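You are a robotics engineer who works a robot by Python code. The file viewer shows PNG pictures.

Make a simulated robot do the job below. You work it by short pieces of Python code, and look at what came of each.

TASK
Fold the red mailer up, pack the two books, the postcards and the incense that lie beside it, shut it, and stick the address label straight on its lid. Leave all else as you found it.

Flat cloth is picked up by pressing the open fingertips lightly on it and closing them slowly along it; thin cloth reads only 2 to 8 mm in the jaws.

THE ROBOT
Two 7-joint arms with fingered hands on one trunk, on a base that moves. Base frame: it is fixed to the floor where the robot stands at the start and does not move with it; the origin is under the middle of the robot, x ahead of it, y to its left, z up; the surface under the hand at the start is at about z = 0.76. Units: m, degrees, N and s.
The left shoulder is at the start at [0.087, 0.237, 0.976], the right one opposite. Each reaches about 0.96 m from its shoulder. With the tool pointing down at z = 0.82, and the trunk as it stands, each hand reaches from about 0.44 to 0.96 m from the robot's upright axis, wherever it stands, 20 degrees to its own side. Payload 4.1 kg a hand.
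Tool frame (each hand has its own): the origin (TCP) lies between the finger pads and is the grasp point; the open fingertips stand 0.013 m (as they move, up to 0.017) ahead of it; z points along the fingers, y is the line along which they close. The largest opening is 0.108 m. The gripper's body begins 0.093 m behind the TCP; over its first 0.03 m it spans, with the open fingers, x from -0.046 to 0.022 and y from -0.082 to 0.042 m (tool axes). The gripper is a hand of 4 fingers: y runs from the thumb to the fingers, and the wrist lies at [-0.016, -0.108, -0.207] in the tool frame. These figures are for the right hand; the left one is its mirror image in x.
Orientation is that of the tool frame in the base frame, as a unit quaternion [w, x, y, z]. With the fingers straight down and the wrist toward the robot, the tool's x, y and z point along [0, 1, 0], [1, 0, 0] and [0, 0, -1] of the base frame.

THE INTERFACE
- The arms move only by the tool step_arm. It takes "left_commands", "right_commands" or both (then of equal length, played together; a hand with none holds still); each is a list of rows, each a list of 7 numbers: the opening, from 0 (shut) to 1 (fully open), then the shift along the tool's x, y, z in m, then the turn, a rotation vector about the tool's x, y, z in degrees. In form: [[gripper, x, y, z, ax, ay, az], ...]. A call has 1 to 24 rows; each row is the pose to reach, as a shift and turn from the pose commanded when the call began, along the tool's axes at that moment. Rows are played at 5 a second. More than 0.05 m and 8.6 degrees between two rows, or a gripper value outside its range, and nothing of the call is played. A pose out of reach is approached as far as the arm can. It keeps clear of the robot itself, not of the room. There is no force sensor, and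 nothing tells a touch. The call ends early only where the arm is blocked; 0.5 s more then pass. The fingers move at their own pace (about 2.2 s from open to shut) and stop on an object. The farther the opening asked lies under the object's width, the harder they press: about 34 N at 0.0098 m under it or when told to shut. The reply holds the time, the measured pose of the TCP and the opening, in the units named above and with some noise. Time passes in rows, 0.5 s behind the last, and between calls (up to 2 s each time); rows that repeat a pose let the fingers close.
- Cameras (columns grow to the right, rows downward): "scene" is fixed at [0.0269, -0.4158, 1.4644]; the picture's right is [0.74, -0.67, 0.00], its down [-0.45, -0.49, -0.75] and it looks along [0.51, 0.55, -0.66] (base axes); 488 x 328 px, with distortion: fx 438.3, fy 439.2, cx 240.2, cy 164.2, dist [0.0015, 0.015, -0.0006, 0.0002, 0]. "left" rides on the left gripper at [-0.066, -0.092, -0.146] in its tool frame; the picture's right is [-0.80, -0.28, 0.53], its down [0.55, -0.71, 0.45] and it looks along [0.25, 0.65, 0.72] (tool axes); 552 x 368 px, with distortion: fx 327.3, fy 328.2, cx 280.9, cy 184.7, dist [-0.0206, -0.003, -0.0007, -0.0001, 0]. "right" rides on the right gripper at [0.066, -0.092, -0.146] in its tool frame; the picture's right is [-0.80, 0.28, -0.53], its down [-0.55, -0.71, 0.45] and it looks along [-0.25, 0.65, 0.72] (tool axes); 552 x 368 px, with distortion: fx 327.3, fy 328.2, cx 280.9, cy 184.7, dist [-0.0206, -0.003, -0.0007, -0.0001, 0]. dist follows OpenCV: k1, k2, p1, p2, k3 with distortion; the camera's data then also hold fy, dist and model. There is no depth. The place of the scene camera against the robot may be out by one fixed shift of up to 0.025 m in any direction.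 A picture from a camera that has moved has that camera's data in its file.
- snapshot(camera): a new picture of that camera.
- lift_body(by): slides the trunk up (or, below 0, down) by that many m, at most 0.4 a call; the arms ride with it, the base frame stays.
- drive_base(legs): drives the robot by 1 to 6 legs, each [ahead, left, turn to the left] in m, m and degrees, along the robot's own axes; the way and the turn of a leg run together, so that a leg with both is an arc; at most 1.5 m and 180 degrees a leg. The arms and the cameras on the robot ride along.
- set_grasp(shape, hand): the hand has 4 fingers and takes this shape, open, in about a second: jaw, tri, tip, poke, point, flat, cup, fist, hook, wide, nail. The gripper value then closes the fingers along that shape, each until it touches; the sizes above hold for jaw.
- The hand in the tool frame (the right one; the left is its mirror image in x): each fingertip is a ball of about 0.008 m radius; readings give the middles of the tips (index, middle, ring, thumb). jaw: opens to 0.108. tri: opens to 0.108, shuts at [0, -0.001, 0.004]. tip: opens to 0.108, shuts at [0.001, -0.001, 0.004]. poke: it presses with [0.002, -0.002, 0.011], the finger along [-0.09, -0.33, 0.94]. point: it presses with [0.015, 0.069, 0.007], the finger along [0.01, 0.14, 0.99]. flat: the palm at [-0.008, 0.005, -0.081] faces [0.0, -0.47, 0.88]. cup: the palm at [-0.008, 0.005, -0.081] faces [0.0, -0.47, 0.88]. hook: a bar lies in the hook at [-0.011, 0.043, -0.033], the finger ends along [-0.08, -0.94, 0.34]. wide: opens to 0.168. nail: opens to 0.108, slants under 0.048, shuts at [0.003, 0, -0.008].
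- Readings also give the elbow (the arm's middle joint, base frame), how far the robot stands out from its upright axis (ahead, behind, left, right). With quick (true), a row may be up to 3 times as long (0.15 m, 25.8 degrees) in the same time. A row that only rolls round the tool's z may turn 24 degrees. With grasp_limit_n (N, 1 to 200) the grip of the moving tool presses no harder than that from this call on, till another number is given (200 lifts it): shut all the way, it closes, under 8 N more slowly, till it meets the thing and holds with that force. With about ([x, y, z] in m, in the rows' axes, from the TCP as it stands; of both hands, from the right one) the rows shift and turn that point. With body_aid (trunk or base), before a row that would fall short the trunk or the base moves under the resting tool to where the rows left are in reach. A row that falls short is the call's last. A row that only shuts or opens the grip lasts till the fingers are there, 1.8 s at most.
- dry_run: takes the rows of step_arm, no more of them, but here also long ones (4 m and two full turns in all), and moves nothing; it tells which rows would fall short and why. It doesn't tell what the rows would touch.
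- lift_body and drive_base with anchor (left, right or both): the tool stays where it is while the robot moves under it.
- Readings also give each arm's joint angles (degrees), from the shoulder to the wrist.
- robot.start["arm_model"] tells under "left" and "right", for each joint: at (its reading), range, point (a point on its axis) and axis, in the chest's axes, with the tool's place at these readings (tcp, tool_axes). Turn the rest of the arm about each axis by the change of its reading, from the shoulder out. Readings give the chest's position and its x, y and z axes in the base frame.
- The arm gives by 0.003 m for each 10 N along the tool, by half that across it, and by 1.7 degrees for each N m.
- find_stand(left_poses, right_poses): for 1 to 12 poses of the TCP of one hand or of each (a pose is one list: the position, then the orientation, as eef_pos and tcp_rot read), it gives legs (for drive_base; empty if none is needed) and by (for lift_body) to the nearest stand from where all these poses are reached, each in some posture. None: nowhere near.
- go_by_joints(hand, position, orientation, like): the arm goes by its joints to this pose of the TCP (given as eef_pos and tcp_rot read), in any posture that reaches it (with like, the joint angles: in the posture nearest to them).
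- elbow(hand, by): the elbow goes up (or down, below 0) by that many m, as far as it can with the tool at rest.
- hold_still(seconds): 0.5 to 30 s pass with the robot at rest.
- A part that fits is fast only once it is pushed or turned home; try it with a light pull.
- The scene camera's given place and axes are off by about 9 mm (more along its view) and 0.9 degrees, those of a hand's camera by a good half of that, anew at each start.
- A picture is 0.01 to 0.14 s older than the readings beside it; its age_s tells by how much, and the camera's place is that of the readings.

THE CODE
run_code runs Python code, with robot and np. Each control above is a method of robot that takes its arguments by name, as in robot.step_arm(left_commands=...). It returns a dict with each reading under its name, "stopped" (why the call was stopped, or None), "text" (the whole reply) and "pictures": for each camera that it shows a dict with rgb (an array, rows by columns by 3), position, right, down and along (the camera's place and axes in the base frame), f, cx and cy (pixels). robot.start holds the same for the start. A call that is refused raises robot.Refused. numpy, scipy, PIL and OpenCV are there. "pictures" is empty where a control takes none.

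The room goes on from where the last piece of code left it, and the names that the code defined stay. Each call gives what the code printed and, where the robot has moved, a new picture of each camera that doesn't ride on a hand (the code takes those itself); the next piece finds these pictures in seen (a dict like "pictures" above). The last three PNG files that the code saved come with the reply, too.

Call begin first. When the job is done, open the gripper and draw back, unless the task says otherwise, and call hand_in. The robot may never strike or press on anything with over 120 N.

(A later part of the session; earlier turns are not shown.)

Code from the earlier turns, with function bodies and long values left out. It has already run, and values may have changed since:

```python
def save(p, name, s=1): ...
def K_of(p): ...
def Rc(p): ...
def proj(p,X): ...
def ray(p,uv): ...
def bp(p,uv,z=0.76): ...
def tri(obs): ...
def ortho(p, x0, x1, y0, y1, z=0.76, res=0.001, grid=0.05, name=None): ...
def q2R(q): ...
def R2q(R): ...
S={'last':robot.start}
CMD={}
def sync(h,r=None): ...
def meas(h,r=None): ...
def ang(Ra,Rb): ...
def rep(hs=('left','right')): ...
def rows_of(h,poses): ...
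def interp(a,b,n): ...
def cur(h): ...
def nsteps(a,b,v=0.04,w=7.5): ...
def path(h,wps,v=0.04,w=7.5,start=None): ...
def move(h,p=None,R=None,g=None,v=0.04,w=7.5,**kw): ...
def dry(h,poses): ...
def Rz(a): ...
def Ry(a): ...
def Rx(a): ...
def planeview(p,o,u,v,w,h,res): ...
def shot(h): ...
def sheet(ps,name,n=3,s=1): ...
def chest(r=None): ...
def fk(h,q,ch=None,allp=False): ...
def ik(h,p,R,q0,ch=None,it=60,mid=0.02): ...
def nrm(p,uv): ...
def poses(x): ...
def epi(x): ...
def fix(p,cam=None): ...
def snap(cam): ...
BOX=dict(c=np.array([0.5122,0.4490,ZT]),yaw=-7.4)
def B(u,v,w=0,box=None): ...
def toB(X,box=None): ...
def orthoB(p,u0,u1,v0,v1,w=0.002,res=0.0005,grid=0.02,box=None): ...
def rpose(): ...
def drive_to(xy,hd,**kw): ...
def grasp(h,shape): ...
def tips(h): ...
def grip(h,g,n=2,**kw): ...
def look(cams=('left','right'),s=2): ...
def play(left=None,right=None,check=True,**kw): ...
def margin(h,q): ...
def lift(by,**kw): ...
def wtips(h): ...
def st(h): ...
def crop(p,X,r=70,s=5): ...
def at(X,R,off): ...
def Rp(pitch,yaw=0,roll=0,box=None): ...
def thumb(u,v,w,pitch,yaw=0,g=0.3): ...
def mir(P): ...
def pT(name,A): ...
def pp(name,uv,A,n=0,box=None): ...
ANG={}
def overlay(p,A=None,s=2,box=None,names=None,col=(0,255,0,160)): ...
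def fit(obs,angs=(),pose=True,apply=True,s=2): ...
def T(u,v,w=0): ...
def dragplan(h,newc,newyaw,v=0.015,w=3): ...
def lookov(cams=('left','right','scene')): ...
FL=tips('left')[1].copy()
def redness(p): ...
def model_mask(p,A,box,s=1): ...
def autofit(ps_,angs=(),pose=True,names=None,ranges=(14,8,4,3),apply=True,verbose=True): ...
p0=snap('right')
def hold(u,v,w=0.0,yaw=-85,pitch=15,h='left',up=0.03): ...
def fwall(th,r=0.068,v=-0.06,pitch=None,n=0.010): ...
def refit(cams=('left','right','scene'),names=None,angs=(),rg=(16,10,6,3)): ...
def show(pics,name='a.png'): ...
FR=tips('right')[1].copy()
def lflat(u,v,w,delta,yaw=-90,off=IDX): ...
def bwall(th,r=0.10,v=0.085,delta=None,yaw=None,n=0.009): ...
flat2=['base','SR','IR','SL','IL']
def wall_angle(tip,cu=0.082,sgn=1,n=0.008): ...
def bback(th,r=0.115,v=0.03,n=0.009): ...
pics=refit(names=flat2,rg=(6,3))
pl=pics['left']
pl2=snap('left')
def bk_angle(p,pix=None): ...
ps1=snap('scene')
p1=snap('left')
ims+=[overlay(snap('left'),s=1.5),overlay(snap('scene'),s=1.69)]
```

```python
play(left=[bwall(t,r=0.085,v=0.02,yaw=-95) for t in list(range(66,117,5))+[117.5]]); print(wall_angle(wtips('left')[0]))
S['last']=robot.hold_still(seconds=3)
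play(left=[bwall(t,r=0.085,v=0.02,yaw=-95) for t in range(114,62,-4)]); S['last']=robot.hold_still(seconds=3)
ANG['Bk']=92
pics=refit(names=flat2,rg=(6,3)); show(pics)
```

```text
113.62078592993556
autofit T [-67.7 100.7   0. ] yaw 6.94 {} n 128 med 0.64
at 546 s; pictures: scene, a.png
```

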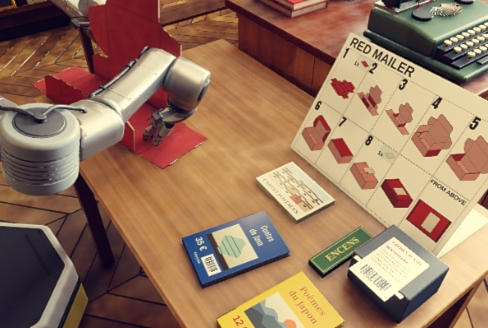

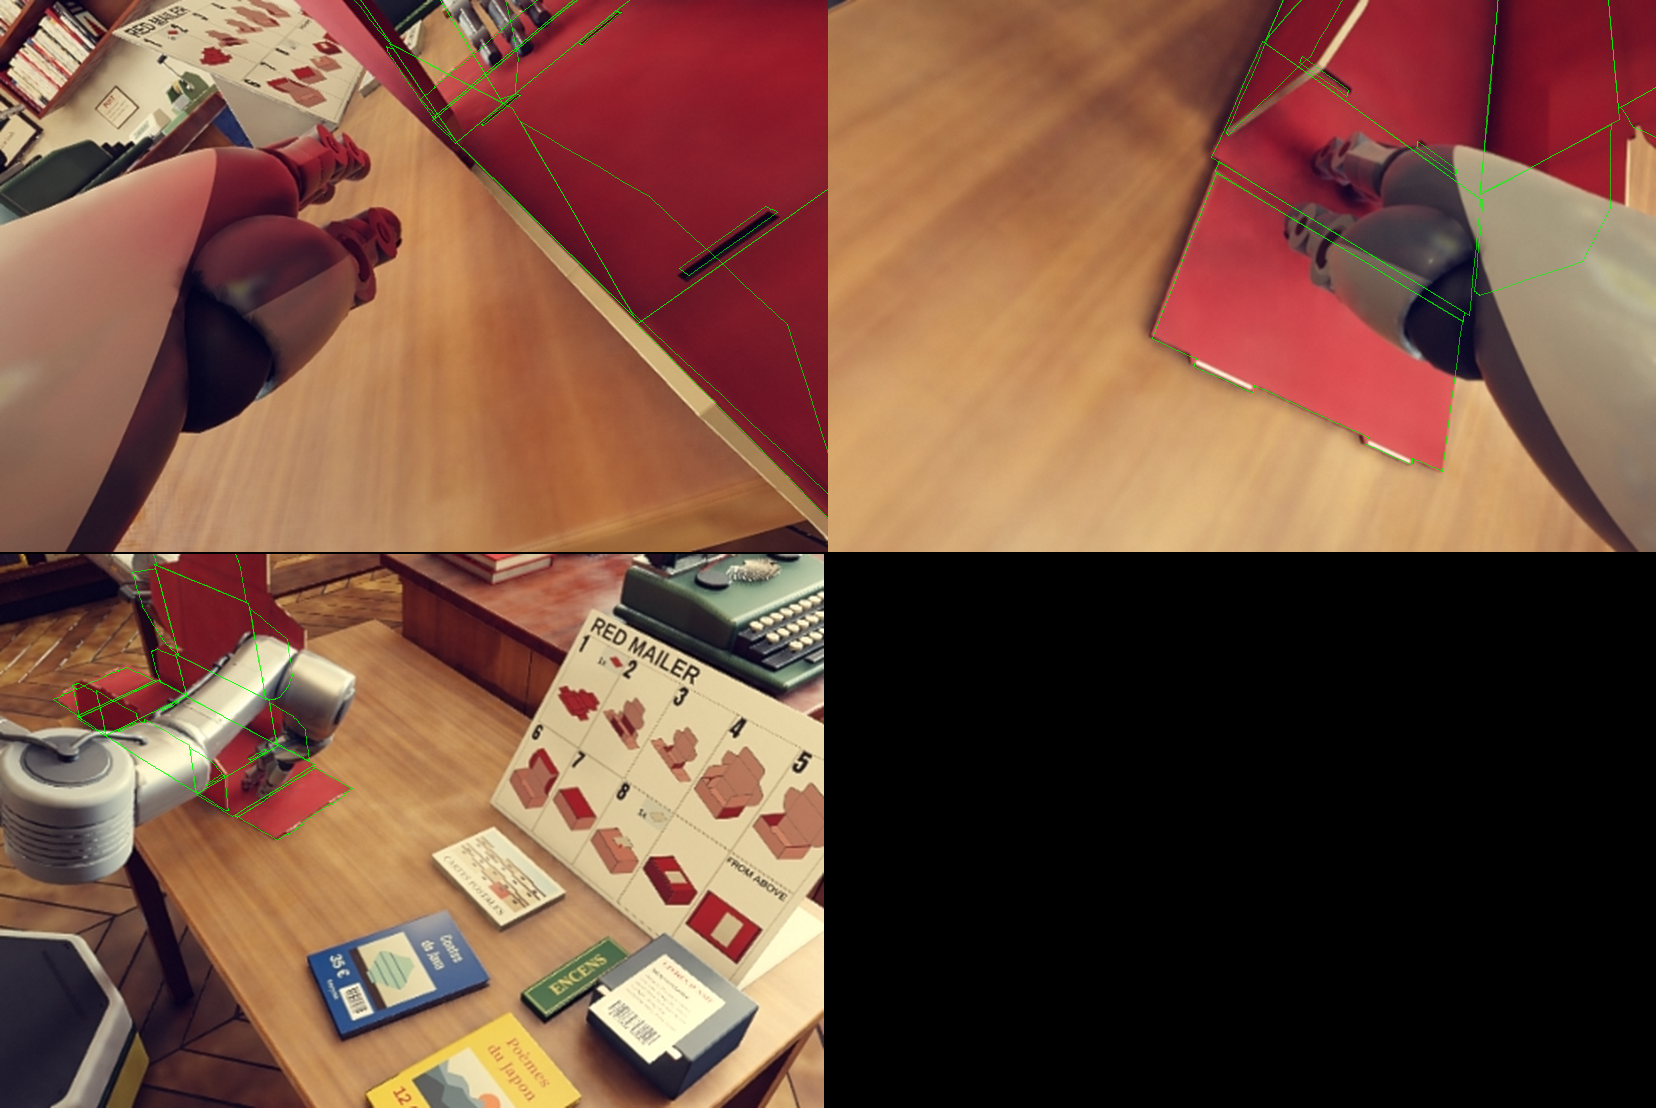

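```python
ANG['Bk']=83
play(left=path('left',[bwall(66,r=0.085,v=0.28,yaw=-95),lflat(0.0,0.32,0.14,30,-80)],v=0.035))
grasp('left','point'); S['last']=robot.hold_still(seconds=2.5); print(tips('left')); PTL=tips('left')[0].copy()
def pt(h,u,v,w,pitch,yaw,roll=0):
    R=Rp(pitch,yaw,roll); off=PTL if h=='left' else PTL*[-1,1,1]; return (at(B(u,v,w),R,off),R,1.0)
def earpose(h,front,a,d=0.058,w=0.02,yaw=None,pitch=-15,n=0.009,hu=None):
    s=1 if h=='left' else -1; t=np.radians(a); f=1 if front else -1
    hu=(-0.080 if front else 0.084) if hu is None else hu
    u=hu+f*(d*np.sin(t)-n*np.cos(t)); v=s*(0.118+d*np.cos(t)+n*np.sin(t))
    if yaw is None: yaw=np.interp(a,[0,135],[55,105]) if front else np.interp(a,[0,135],[120,60])
    return pt(h,u,v,w,pitch,-s*yaw)
play(left=path('left',[pt('left',-0.11,0.20,0.12,-15,-55),earpose('left',1,-15,w=0.10),earpose('left',1,-15)],v=0.03)); print(wtips('left')*1000); rep(['left'])
p0=snap('left')
play(left=[earpose('left',1,a) for a in range(-5,61,6)]); print(wtips('left')*1000)
p1=snap('left'); sheet([overlay(p0,s=1.5),overlay(p1,{**ANG,'eFL':55},s=1.5)],'a.png',2)
```

```text
[[-0.015   0.0666  0.    ]
 [ 0.0106 -0.0067 -0.0608]
 [ 0.0275 -0.0099 -0.0671]
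 [-0.0109  0.0338 -0.0288]]
Traceback (most recent call last):
  File "code66", line 13, in <module>
    play(left=path('left',[pt('left',-0.11,0.20,0.12,-15,-55),earpose('left',1,-15,w=0.10),earpose('left',1,-15)],v=0.03)); print(wtips('left')*1000); rep(['left'])
    ~~~~^^^^^^^^^^^^^^^^^^^^^^^^^^^^^^^^^^^^^^^^^^^^^^^^^^^^^^^^^^^^^^^^^^^^^^^^^^^^^^^^^^^^^^^^^^^^^^^^^^^^^^^^^^^^^^^^^^
  File "code21", line 14, in play
    if not t.startswith('every row'): raise RuntimeError('DRY chunk %d: '%i+t.split('\n')[0]+' || '+' '.join(l for l in t.split('\n')[1:] if 'fingertips' not in l))
                                      ^^^^^^^^^^^^^^^^^^^^^^^^^^^^^^^^^^^^^^^^^^^^^^^^^^^^^^^^^^^^^^^^^^^^^^^^^^^^^^^^^^^^^^^^^^^^^^^^^^^^^^^^^^^^^^^^^^^^^^^^^^^^^^
RuntimeError: DRY chunk 0: left hand would fall short: row 6, 7, 8, 9, 10 (row 6: joint 4, 7 at its end (1 is at the shoulder); short by 0.021 m and 3.0 degrees; another posture of the arm reaches the last pose; with body_aid the robot looks for a place from which the rows are in reach) ||
at 552 s; pictures: scene
```

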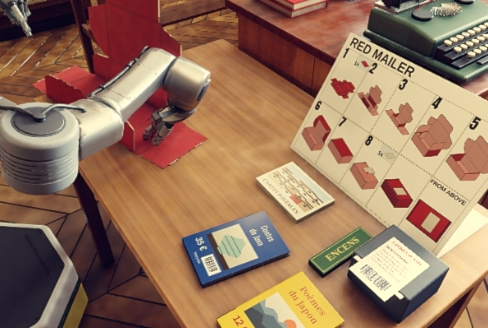

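```python
move('right',CMD['right']['p']+[0,0,0.03],v=0.015); move('right',CMD['right']['p']+Rz(BOX['yaw'])@np.array([0,-0.06,0.10]))
drive_to(B(-0.66,0.0),BOX['yaw']); lift(0.08); rep()
RH=Rp(15,85)
move('right',at(B(0.0,-0.15,0.13),RH,FR),RH); hold(0.0,-0.04,-0.002,yaw=85,h='right',up=0.04)
pics=refit(names=flat2,rg=(6,3)); show(pics)
print(dry('left',[pt('left',-0.11,0.20,0.12,-15,-55),earpose('left',1,-15,w=0.10),earpose('left',1,-15),earpose('left',1,70),earpose('left',1,140)]))
```

```text
base [-0.2003  0.4746  6.8   ] None
chest [-0.183, 0.4702, 1.2234] None
left p [0.2017 0.8142 0.9576] err [0. 0. 0.] mm ang 0.0 w 0.1035 q [94.5, 95.6, -126.4, 122.1, -49.8, 25.1, 114.1] elb [-0.0752, 1.0859, 1.3465]
right p [0.3926 0.0629 0.9736] err [0. 0. 0.] mm ang 0.0 w 0.0001 q [37.9, 83.3, -33.2, 104.7, 108.0, -83.4, -64.1] elb [0.0813, -0.0955, 1.2148]
t 558.8 stopped None
autofit T [-67.9 100.7   0. ] yaw 6.51 {} n 147 med 0.55
every row is in reach
left fingertips at the last pose, as now bent (base frame): [[0.412, 0.631, 0.782], [0.451, 0.715, 0.821], [0.467, 0.716, 0.826], [0.422, 0.67, 0.801]]
at 564 s; pictures: scene, a.png
```

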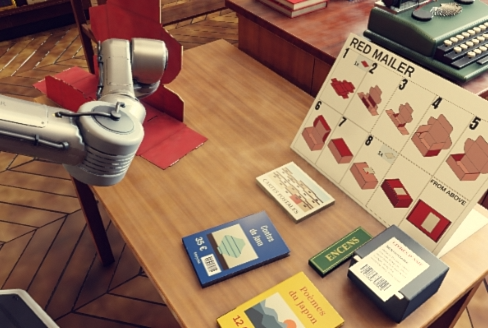

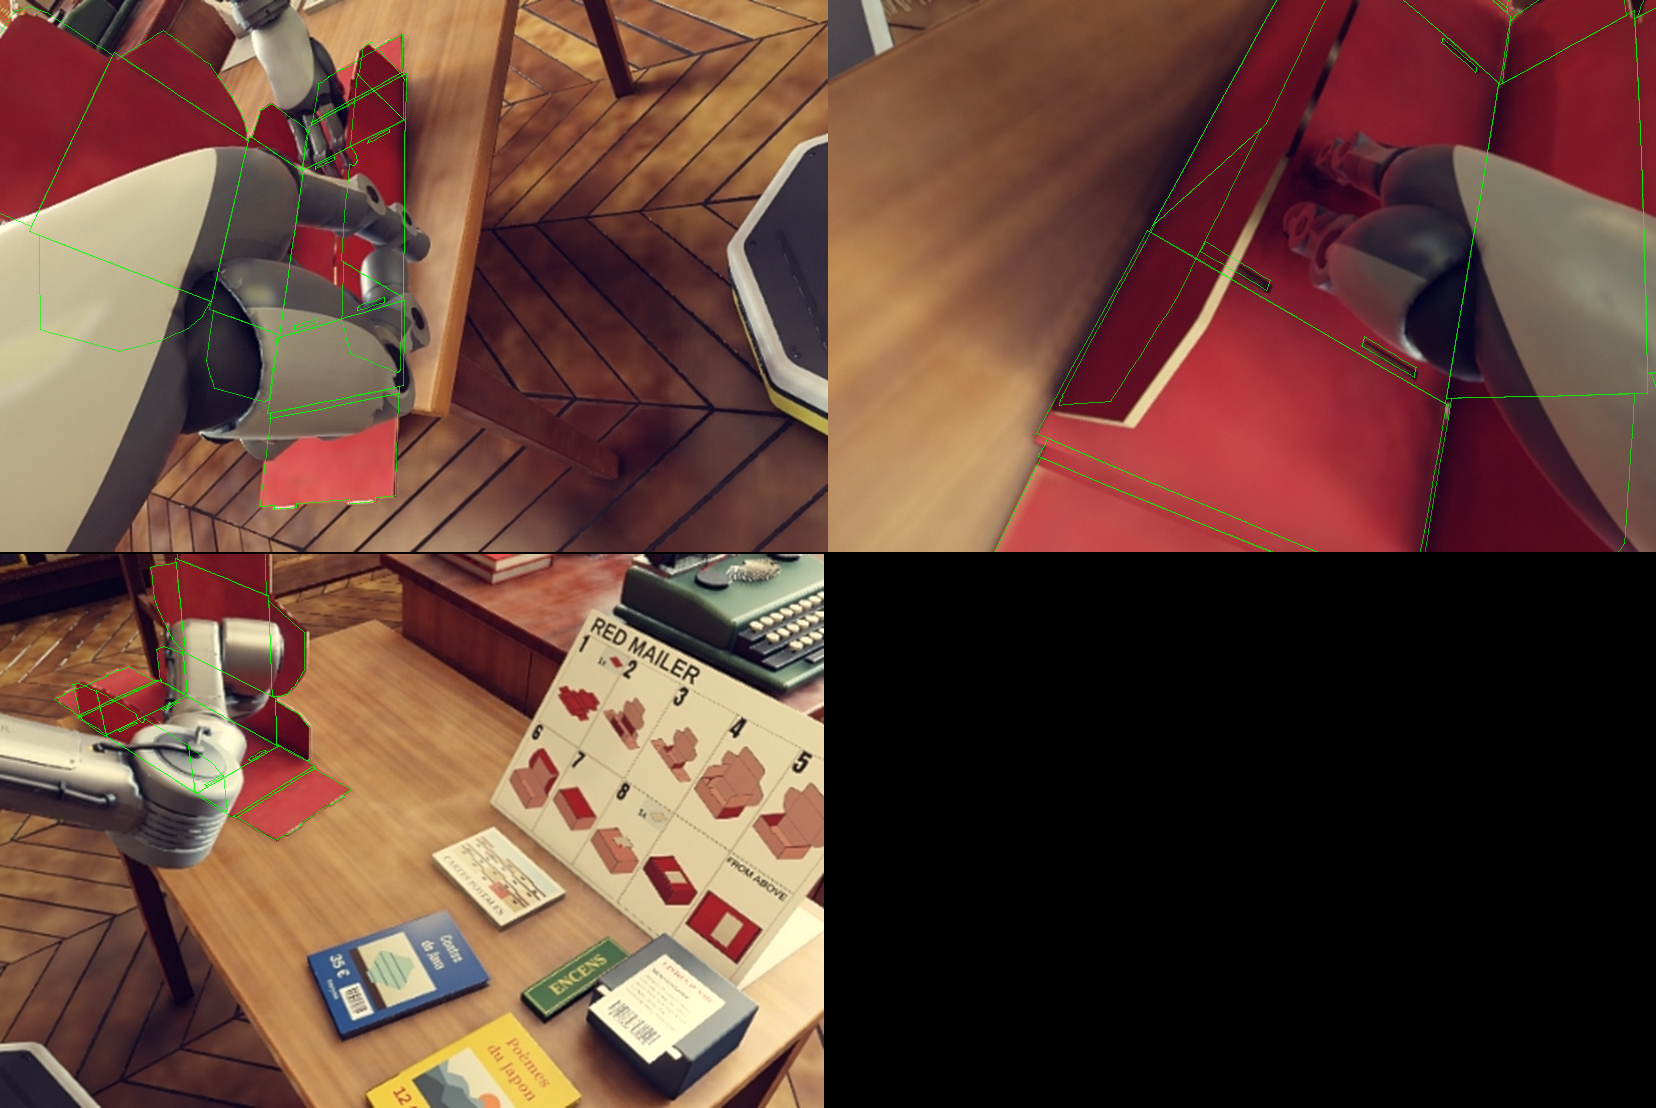

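```python
pr=pics['right']
fit([(pr,'eFR',(-147,-194),(1132-828,426),1.5),(pr,'eFR',(-159,-170),(1203-828,325),1.5),(pr,'F',(-165,-118),(1288-828,155),1.5)],['F','eFR'],pose=False)
def fback(th,r=0.065,v=0.07,n=0.009):
    t=np.radians(th); return pt('left',-0.082-r*np.cos(t)+n*np.sin(t),v,0.001+r*np.sin(t)+n*np.cos(t),-10,-105)
play(left=path('left',[pt('left',-0.03,0.14,0.14,-10,-105),pt('left',-0.03,0.07,0.07,-10,-105),fback(108)],v=0.03))
play(left=[fback(t) for t in range(104,75,-4)]); print(wtips('left')*1000); p1=snap('right')
play(left=[fback(t) for t in range(80,116,6)]); S['last']=robot.hold_still(seconds=1)
p2=snap('right'); sheet([overlay(p1,{**ANG,'F':78},s=1.5),overlay(p2,{**ANG,'F':92},s=1.5)],'a.png',2); rep()
```

```text
box [0.4578 0.5576 0.76  ] yaw 6.51 {'F': 101.6, 'eFR': -1.2} res [9.3 6.4 6.5]
[[-90.8657  71.165   66.978 ]
 [-44.7264 145.512  114.1759]
 [-27.5167 143.7078 119.5014]
 [-77.4126 105.4493  89.5375]]
left p [0.4213 0.6836 0.8093] err [-2.1376 -0.3527  1.8631] mm ang 0.3 w 0.1035 q [70.1, 44.5, -105.3, 61.6, -17.7, 55.9, 64.4] elb [0.1698, 0.9383, 1.1578]
right p [0.4536 0.4043 0.772 ] err [-1.3022  2.1142  4.9274] mm ang 2.3 w 0.0001 q [47.7, 38.2, -55.5, 90.6, 73.0, -68.7, -34.1] elb [0.2182, 0.1098, 1.04]
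t 572.7 stopped None
at 573 s; pictures: scene, a.png
```

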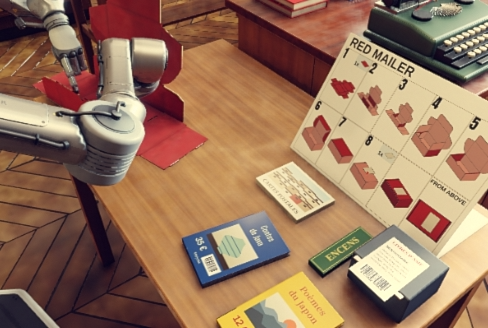

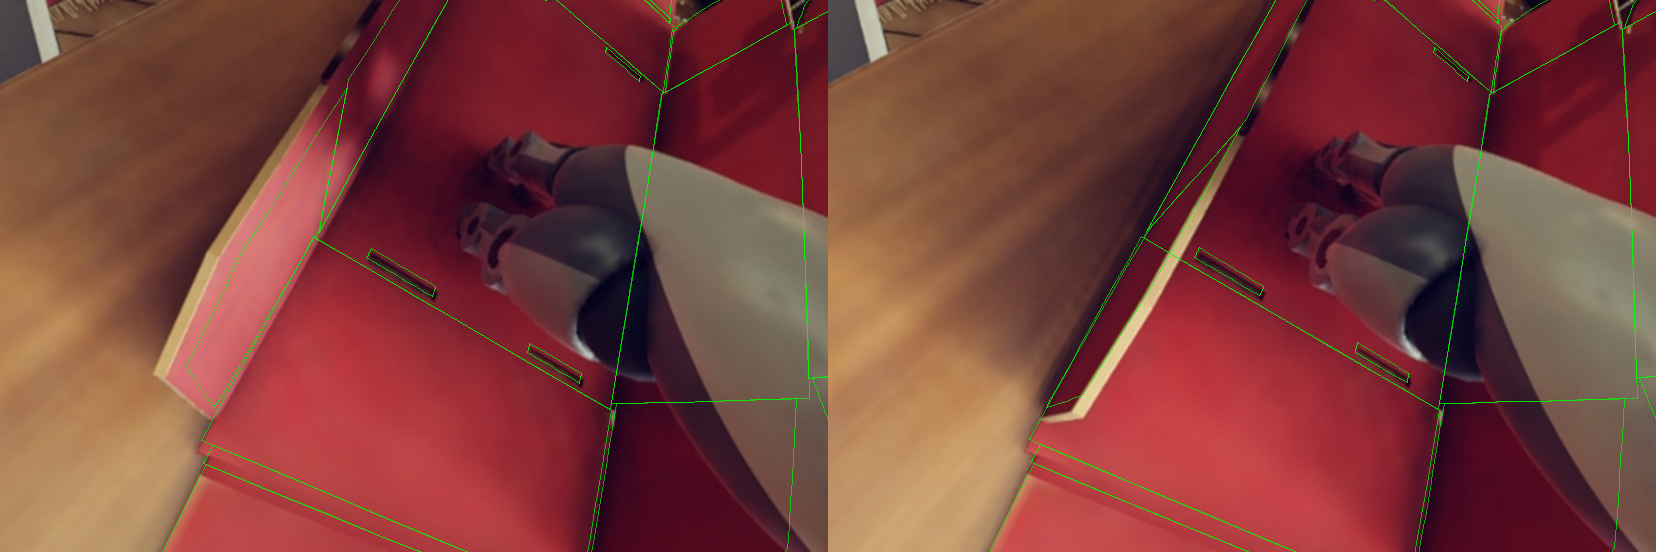

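```python
ANG.update(F=92.5,eFR=0)
play(left=path('left',[pt('left',-0.05,0.10,0.13,-10,-100),pt('left',-0.11,0.19,0.13,-15,-55),earpose('left',1,-18,w=0.10),earpose('left',1,-18)],v=0.03)); print(wtips('left')*1000); rep(['left'])
p0=snap('left')
play(left=[earpose('left',1,a) for a in range(-6,61,6)]); print(wtips('left')*1000)
p1=snap('left'); sheet([overlay(p0,s=1.5),overlay(p1,{**ANG,'eFL':58},s=1.5),overlay(snap('right'),s=1.5)],'a.png',2)
```

```text
[[-108.0088  169.5362   21.9207]
 [-137.7085  256.8721   60.9917]
 [-125.408   269.1642   66.0306]
 [-127.3938  204.3667   40.5653]]
left p [0.2998 0.7722 0.7639] err [-1.518  -0.6872  1.1373] mm ang 0.5 w 0.1035 q [32.5, 69.7, -78.3, 103.1, -15.1, 4.1, 70.4] elb [-0.043, 1.0733, 1.1077]
t 576.1 stopped None
[[-34.1394 153.309   22.7973]
 [-29.9786 247.5377  61.1818]
 [-13.9431 254.2309  66.2665]
 [-40.3141 195.1086  40.5707]]
at 579 s; pictures: scene, a.png
```

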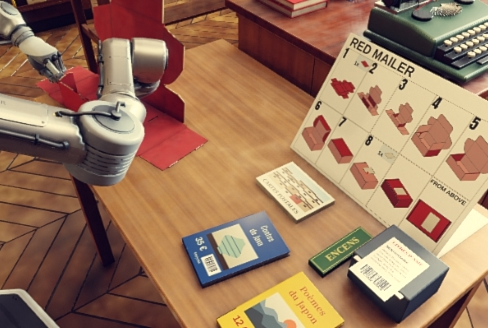

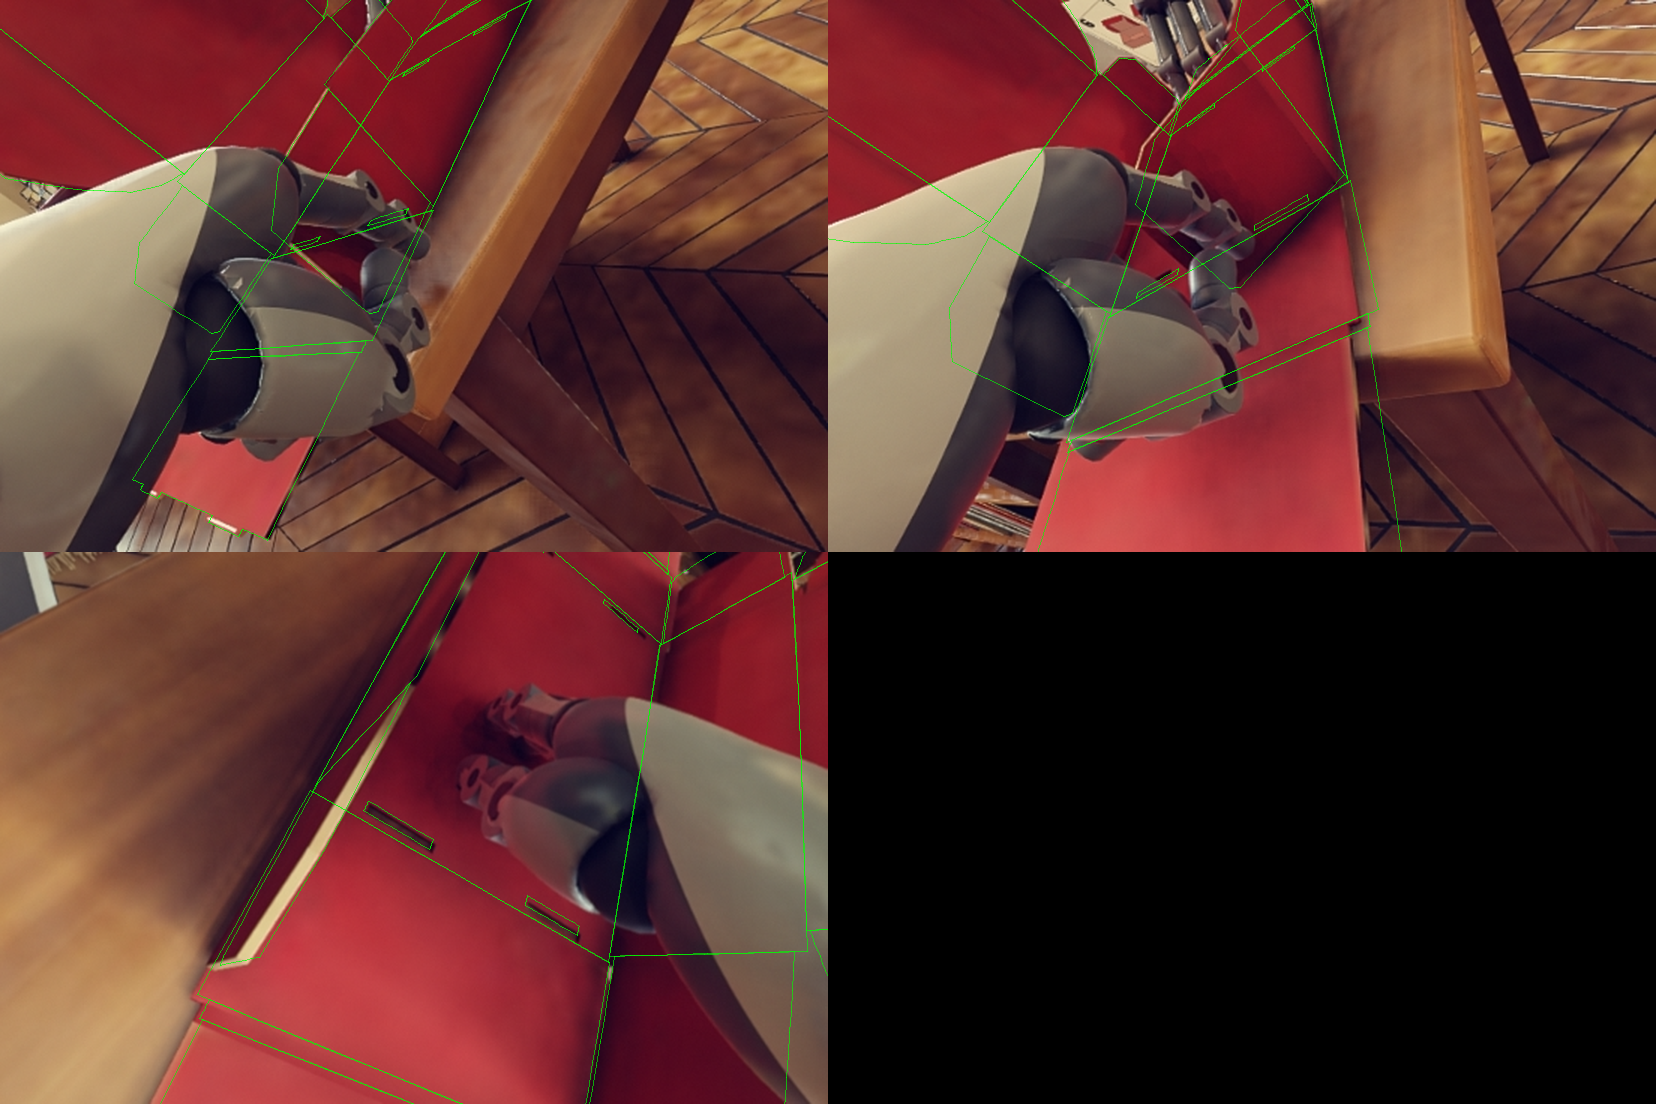

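```python
pics=refit(names=flat2,rg=(6,3))
play(left=[earpose('left',1,a) for a in range(66,133,6)]); print(wtips('left')*1000)
ims=[overlay(snap('left'),{**ANG,'eFL':130},s=1.5),overlay(snap('right'),{**ANG,'eFL':130},s=1.5)]
S['last']=robot.hold_still(seconds=12)
play(left=[earpose('left',1,a,n=0.012) for a in range(124,40,-10)]); play(left=path('left',[pt('left',-0.03,0.22,0.09,0,-85)],v=0.03))
ims+=[overlay(snap('left'),{**ANG,'eFL':90},s=1.5),overlay(snap('right'),{**ANG,'eFL':90},s=1.5)]
sheet(ims,'a.png',2); rep(['left'])
```

```text
autofit T [-64.9  99.5   0. ] yaw 5.10 {} n 103 med 0.54
[[-30.6975  85.6902  22.0316]
 [ 14.3701 164.903   60.2664]
 [ 31.6914 163.7391  65.4053]
 [-18.3107 122.5098  39.8892]]
left p [0.4123 0.8401 0.8509] err [-2.0279 -0.5396  0.9   ] mm ang 0.5 w 0.0 q [70.6, 62.4, -103.3, 69.7, -26.6, 49.8, 78.3] elb [0.1044, 1.0217, 1.2106]
t 598.3 stopped None
at 598 s; pictures: scene, a.png
```

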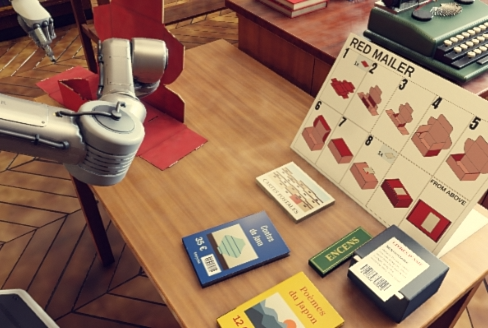

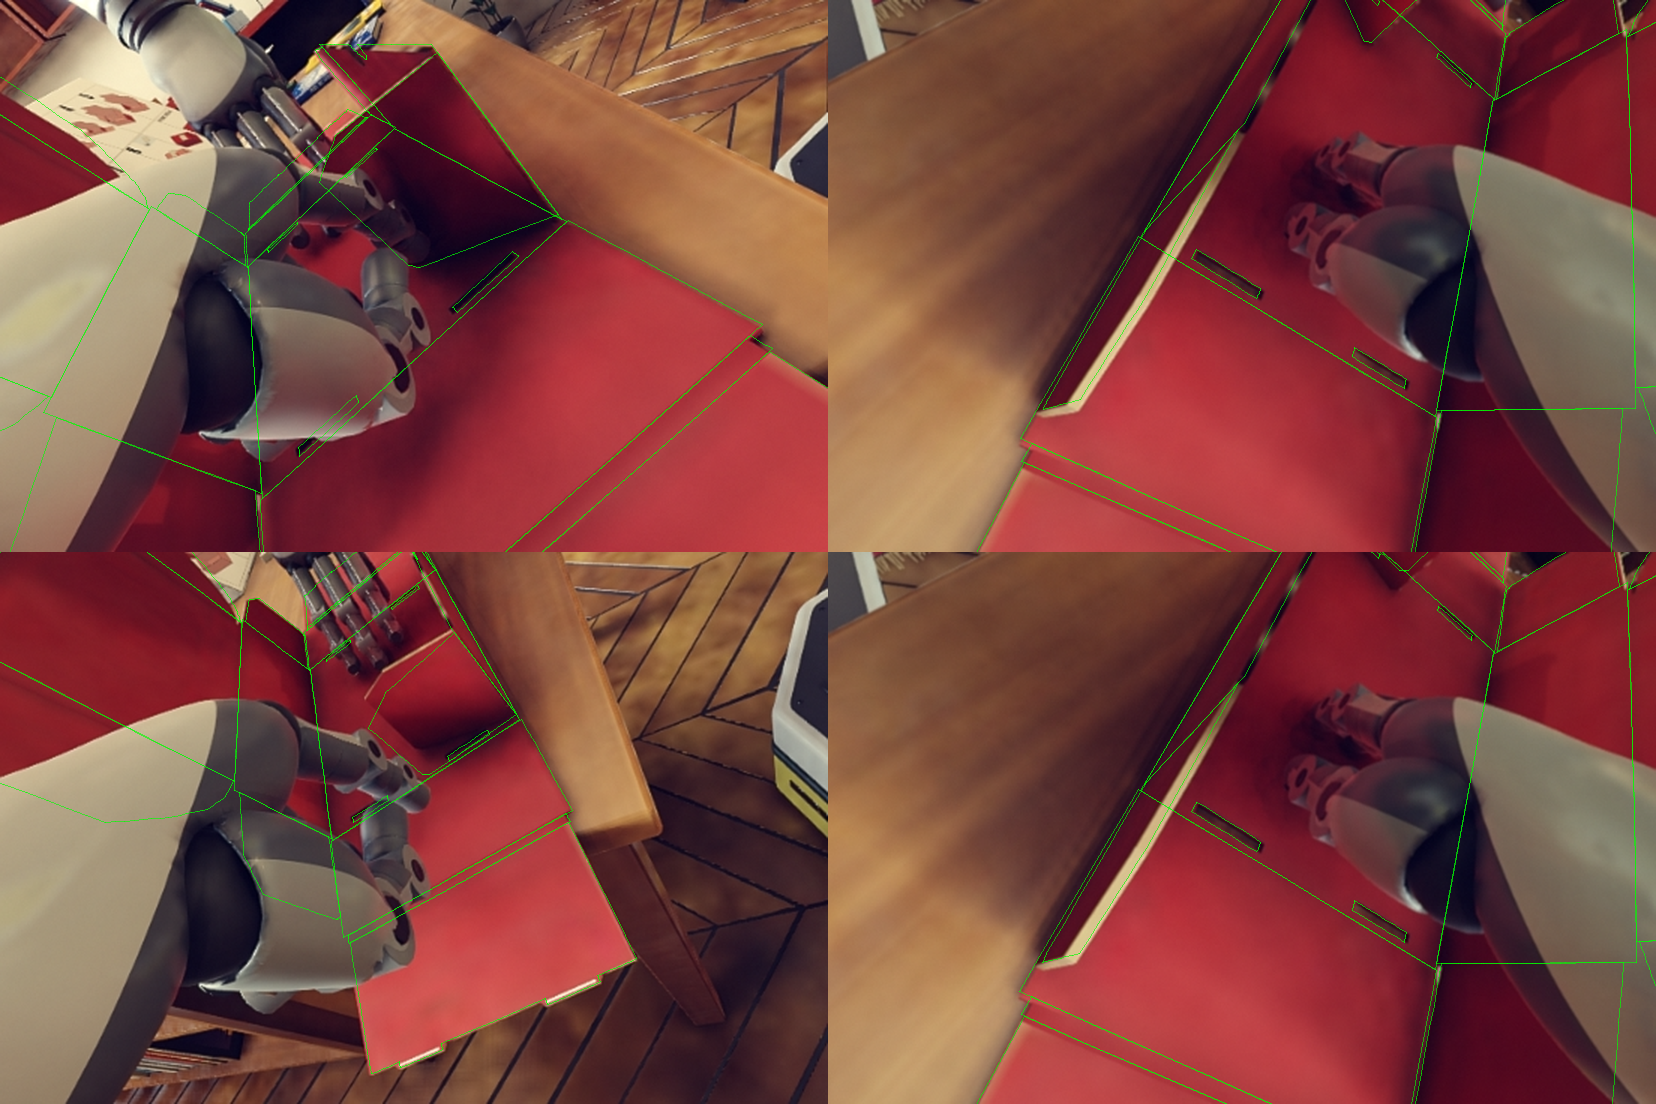

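```python
def ear_in(h,front,a,d=0.05,w=0.058,yaw=90,pitch=10,n=0.009):
    s=1 if h=='left' else -1; t=np.radians(a); f=1 if front else -1; hu=(-0.079 if front else 0.084)
    return pt(h,hu+f*(d*np.sin(t)+n*np.cos(t)),s*(0.118+d*np.cos(t)-n*np.sin(t)),w,pitch,-s*yaw)
play(left=path('left',[pt('left',-0.03,0.15,0.14,10,-90),ear_in('left',1,125,w=0.12),ear_in('left',1,125)],v=0.03))
play(left=[ear_in('left',1,a) for a in range(118,77,-5)]); print(wtips('left')*1000)
ims=[overlay(snap('left'),{**ANG,'eFL':78},s=1.5)]
play(left=[ear_in('left',1,a) for a in range(85,116,10)]); play(left=path('left',[ear_in('left',1,115,w=0.13),pt('left',-0.03,0.16,0.14,10,-90)],v=0.03))
ims+=[overlay(snap('left'),{**ANG,'eFL':90},s=1.5),overlay(snap('right'),{**ANG,'eFL':90},s=1.5)]
sheet(ims,'a.png',2); rep(['left'])
```

```text
[[-30.2238 117.8414  60.3226]
 [ -4.9858 181.4226 133.4015]
 [ 12.1155 182.1674 139.299 ]
 [-26.2499 145.4526  94.2295]]
left p [0.4242 0.7782 0.9134] err [-1.4822 -1.1404  1.835 ] mm ang 0.5 w 0.1036 q [86.8, 58.2, -112.5, 75.9, -35.6, 49.1, 93.6] elb [0.1429, 0.982, 1.281]
t 606.3 stopped None
at 606 s; pictures: scene, a.png
```

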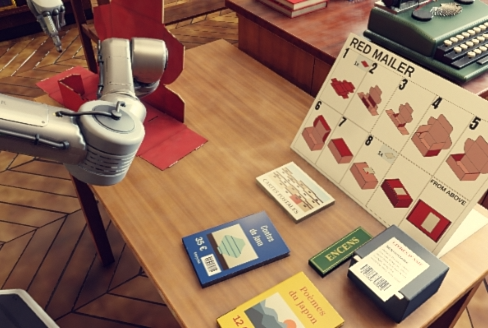

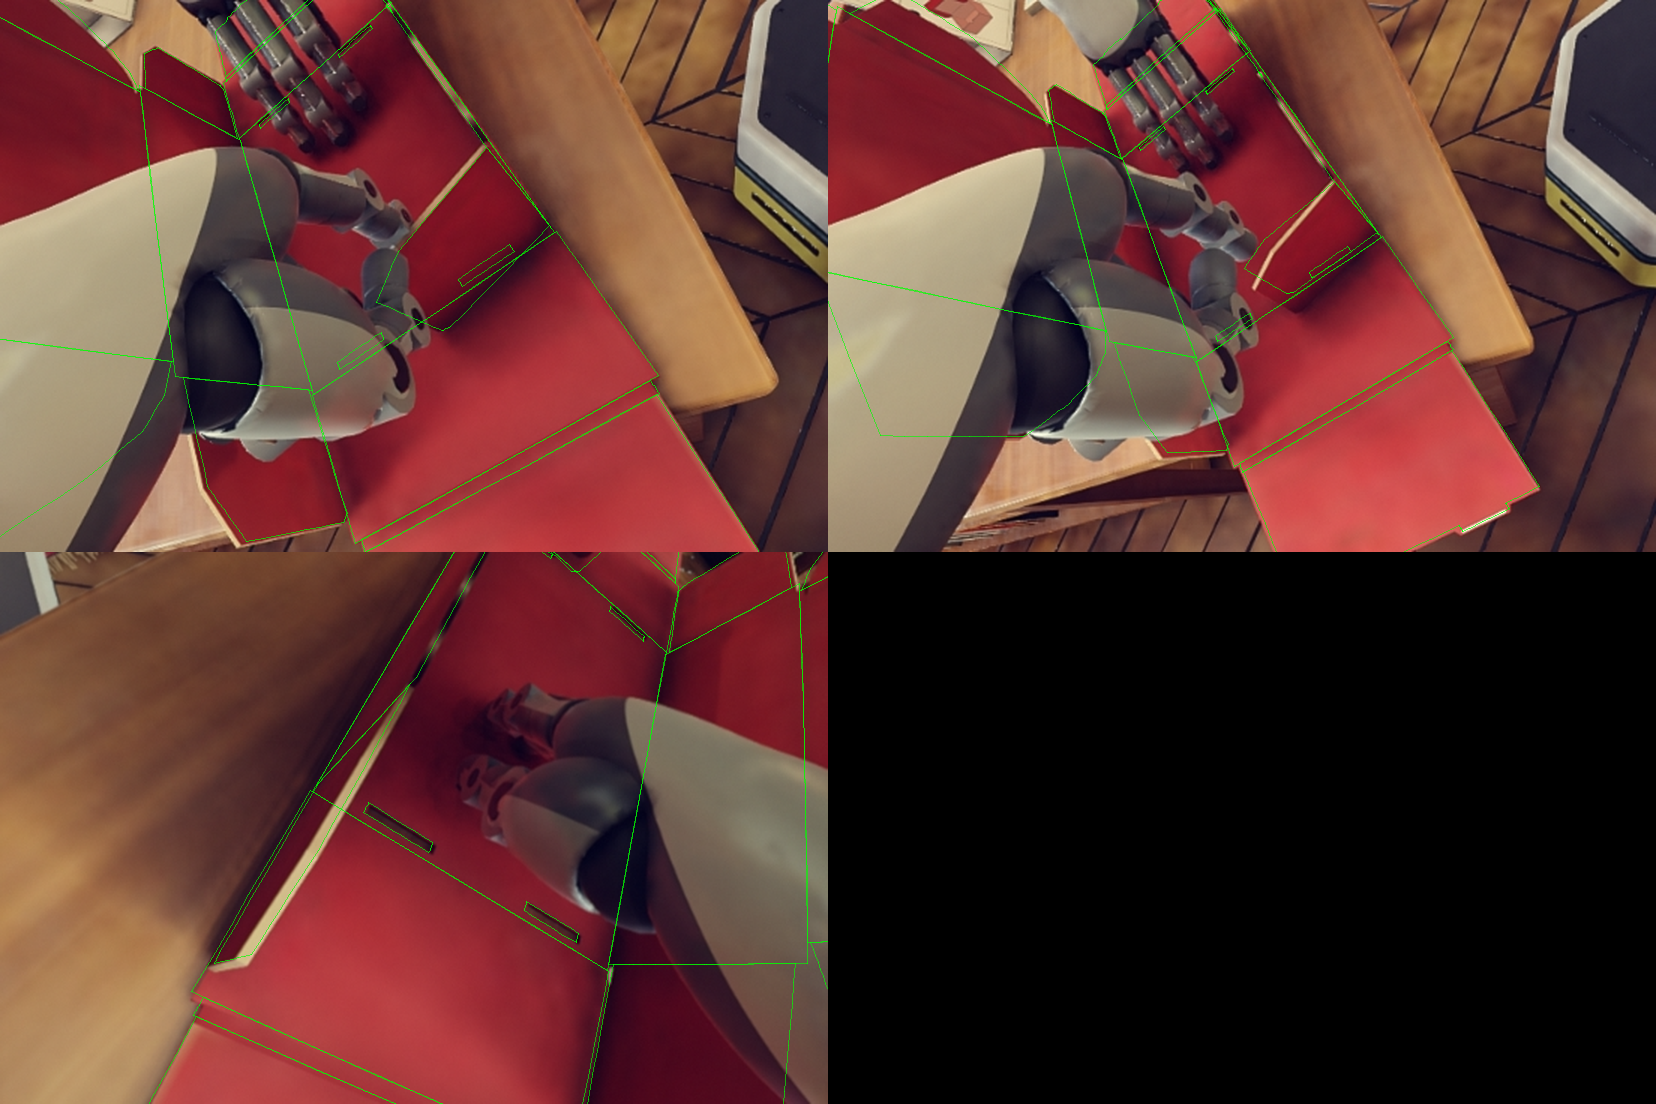

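```python
def ear_angle(p,h,front,pix,s=1.5,pt_=(159,170)):
    sg=1 if h=='left' else -1; name='e'+('F' if front else 'B')+('L' if sg==1 else 'R')
    return fit([(p,name,((-1 if front else 1)*pt_[0],sg*pt_[1]),pix,s)],[name],pose=False)
def ear_push(h,front,a0,a1,hold_s=0,w=0.02,view=None):
    s=1 if h=='left' else -1
    play(**{h:path(h,[earpose(h,front,a0,w=0.11,n=0.012),earpose(h,front,a0,w=w,n=0.012)],v=0.03)})
    n=max(2,int(np.ceil((a1-a0)/7)))
    play(**{h:[earpose(h,front,a,w=w) for a in np.linspace(a0,a1,n+1)[1:]]})
    if hold_s: S['last']=robot.hold_still(seconds=hold_s)
    S['pushpic']=snap(h)
    ab=max(a1-65,40)
    play(**{h:[earpose(h,front,a,w=w,n=0.013) for a in np.linspace(a1,ab,7)[1:]]})
    play(**{h:path(h,[earpose(h,front,ab,w=0.11,n=0.013)]+([view] if view else []),v=0.03)})
VL=pt('left',-0.01,0.17,0.13,10,-90)
ear_push('left',1,55,98,view=VL)
sheet([overlay(S['pushpic'],{**ANG,'eFL':97},s=1.5),overlay(snap('left'),{**ANG,'eFL':90},s=1.5)],'a.png',2)
```

```text
at 614 s; pictures: scene, a.png
```

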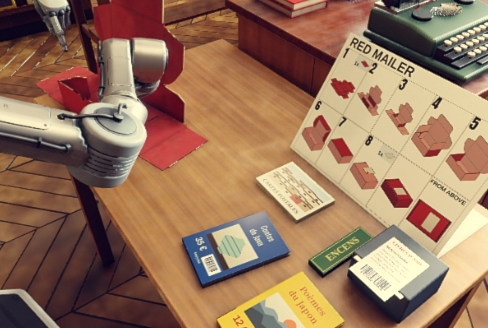

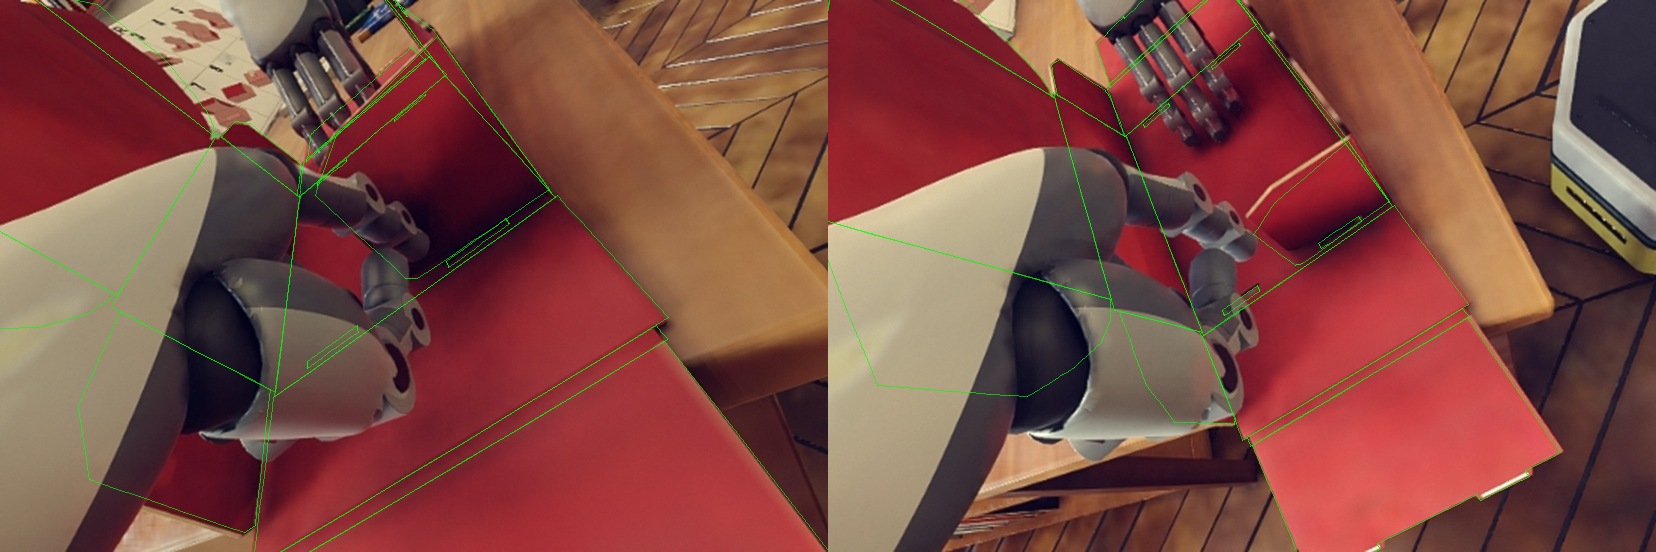

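```python
def ear_back(h,front,a0,a1,view=None,yaw=90):
    play(**{h:path(h,[ear_in(h,front,a0,w=0.12,yaw=yaw),ear_in(h,front,a0,yaw=yaw)],v=0.03)})
    play(**{h:[ear_in(h,front,a,yaw=yaw) for a in np.linspace(a0,a1,7)[1:]]})
    play(**{h:path(h,[ear_in(h,front,a1+20,yaw=yaw),ear_in(h,front,a1+20,w=0.12,yaw=yaw)]+([view] if view else []),v=0.02)})
ANG['F']=90
ear_back('left',1,116,90,view=VL)
p0=snap('left'); ANG['eFL']=91
def rear_yaw(a): return np.interp(a,[0,130],[118,75])
play(left=path('left',[pt('left',0.0,0.26,0.12,0,-100),pt('left',0.125,0.26,0.10,-15,-118),pt('left',0.125,0.24,0.025,-15,-118),earpose('left',0,-22,yaw=118)],v=0.03)); rep(['left'])
p1=snap('left')
play(left=[earpose('left',0,a,yaw=rear_yaw(a)) for a in range(-12,61,6)]); p2=snap('left')
sheet([overlay(p0,s=1.5),overlay(p1,s=1.5),overlay(p2,{**ANG,'eBL':60},s=1.5),overlay(snap('right'),{**ANG,'eBL':60},s=1.5)],'a.png',2)
```

```text
Traceback (most recent call last):
  File "code73", line 10, in <module>
    play(left=path('left',[pt('left',0.0,0.26,0.12,0,-100),pt('left',0.125,0.26,0.10,-15,-118),pt('left',0.125,0.24,0.025,-15,-118),earpose('left',0,-22,yaw=118)],v=0.03)); rep(['left'])
    ~~~~^^^^^^^^^^^^^^^^^^^^^^^^^^^^^^^^^^^^^^^^^^^^^^^^^^^^^^^^^^^^^^^^^^^^^^^^^^^^^^^^^^^^^^^^^^^^^^^^^^^^^^^^^^^^^^^^^^^^^^^^^^^^^^^^^^^^^^^^^^^^^^^^^^^^^^^^^^^^^^^^^^^
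  File "code21", line 14, in play
    if not t.startswith('every row'): raise RuntimeError('DRY chunk %d: '%i+t.split('\n')[0]+' || '+' '.join(l for l in t.split('\n')[1:] if 'fingertips' not in l))
                                      ^^^^^^^^^^^^^^^^^^^^^^^^^^^^^^^^^^^^^^^^^^^^^^^^^^^^^^^^^^^^^^^^^^^^^^^^^^^^^^^^^^^^^^^^^^^^^^^^^^^^^^^^^^^^^^^^^^^^^^^^^^^^^^
RuntimeError: DRY chunk 0: left hand would fall short: row 5, 6, 7, 8, 9, 10, 11, 12, 13, 14, 15 (row 5: the arm is stretched; short by 0.006 m and 1.0 degrees; no clear posture reaches the last pose from here; it does with the base 0.2 m ahead and 0.0 to the left and the trunk moved by -0.15; with body_aid the robot looks for a place from which the rows are in reach) ||
at 620 s; pictures: scene
```

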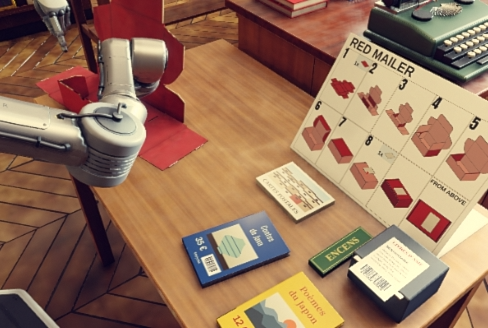

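```python
def phold(h,u,v,w=0.004,pitch=-5,yaw=None,up=0.12):
    yaw=(-90 if h=='left' else 90) if yaw is None else yaw
    play(**{h:path(h,[pt(h,u,v,up,pitch,yaw),pt(h,u,v,0.025,pitch,yaw)],v=0.03)}); play(**{h:path(h,[pt(h,u,v,w,pitch,yaw)],v=0.01)})
    print('hold',(wtips(h)[0]*1000).round(1),'%.1f'%ang(meas(h)[1],CMD[h]['R']))
move('right',CMD['right']['p']+[0,0,0.03],v=0.015); move('right',at(B(0.0,-0.22,0.13),Rp(15,80),FR),Rp(15,80))
grasp('right','point'); S['last']=robot.hold_still(seconds=2.0); print(tips('right'))
phold('left',0.025,0.02)
VR=pt('right',-0.01,-0.17,0.13,10,90)
play(right=path('right',[pt('right',-0.11,-0.19,0.13,-15,55)],v=0.03))
ear_push('right',1,-18,120,hold_s=6,view=VR)
pics=refit(names=flat2,rg=(6,3)); ANG['eFR']=95
sheet([overlay(p0,s=1.5),overlay(S['pushpic'],{**ANG,'eFR':120},s=1.5),overlay(pics['right'],s=1.5),overlay(pics['left'],s=1.5)],'a.png',2)
```

```text
[[ 0.0156  0.0677 -0.0006]
 [-0.0107 -0.008  -0.0612]
 [-0.0273 -0.0105 -0.0679]
 [ 0.011   0.0344 -0.0295]]
hold [23.8 18.1  9.4] 0.8
autofit T [-62.8  97.6   0. ] yaw 6.19 {} n 103 med 0.55
at 648 s; pictures: scene, a.png
```

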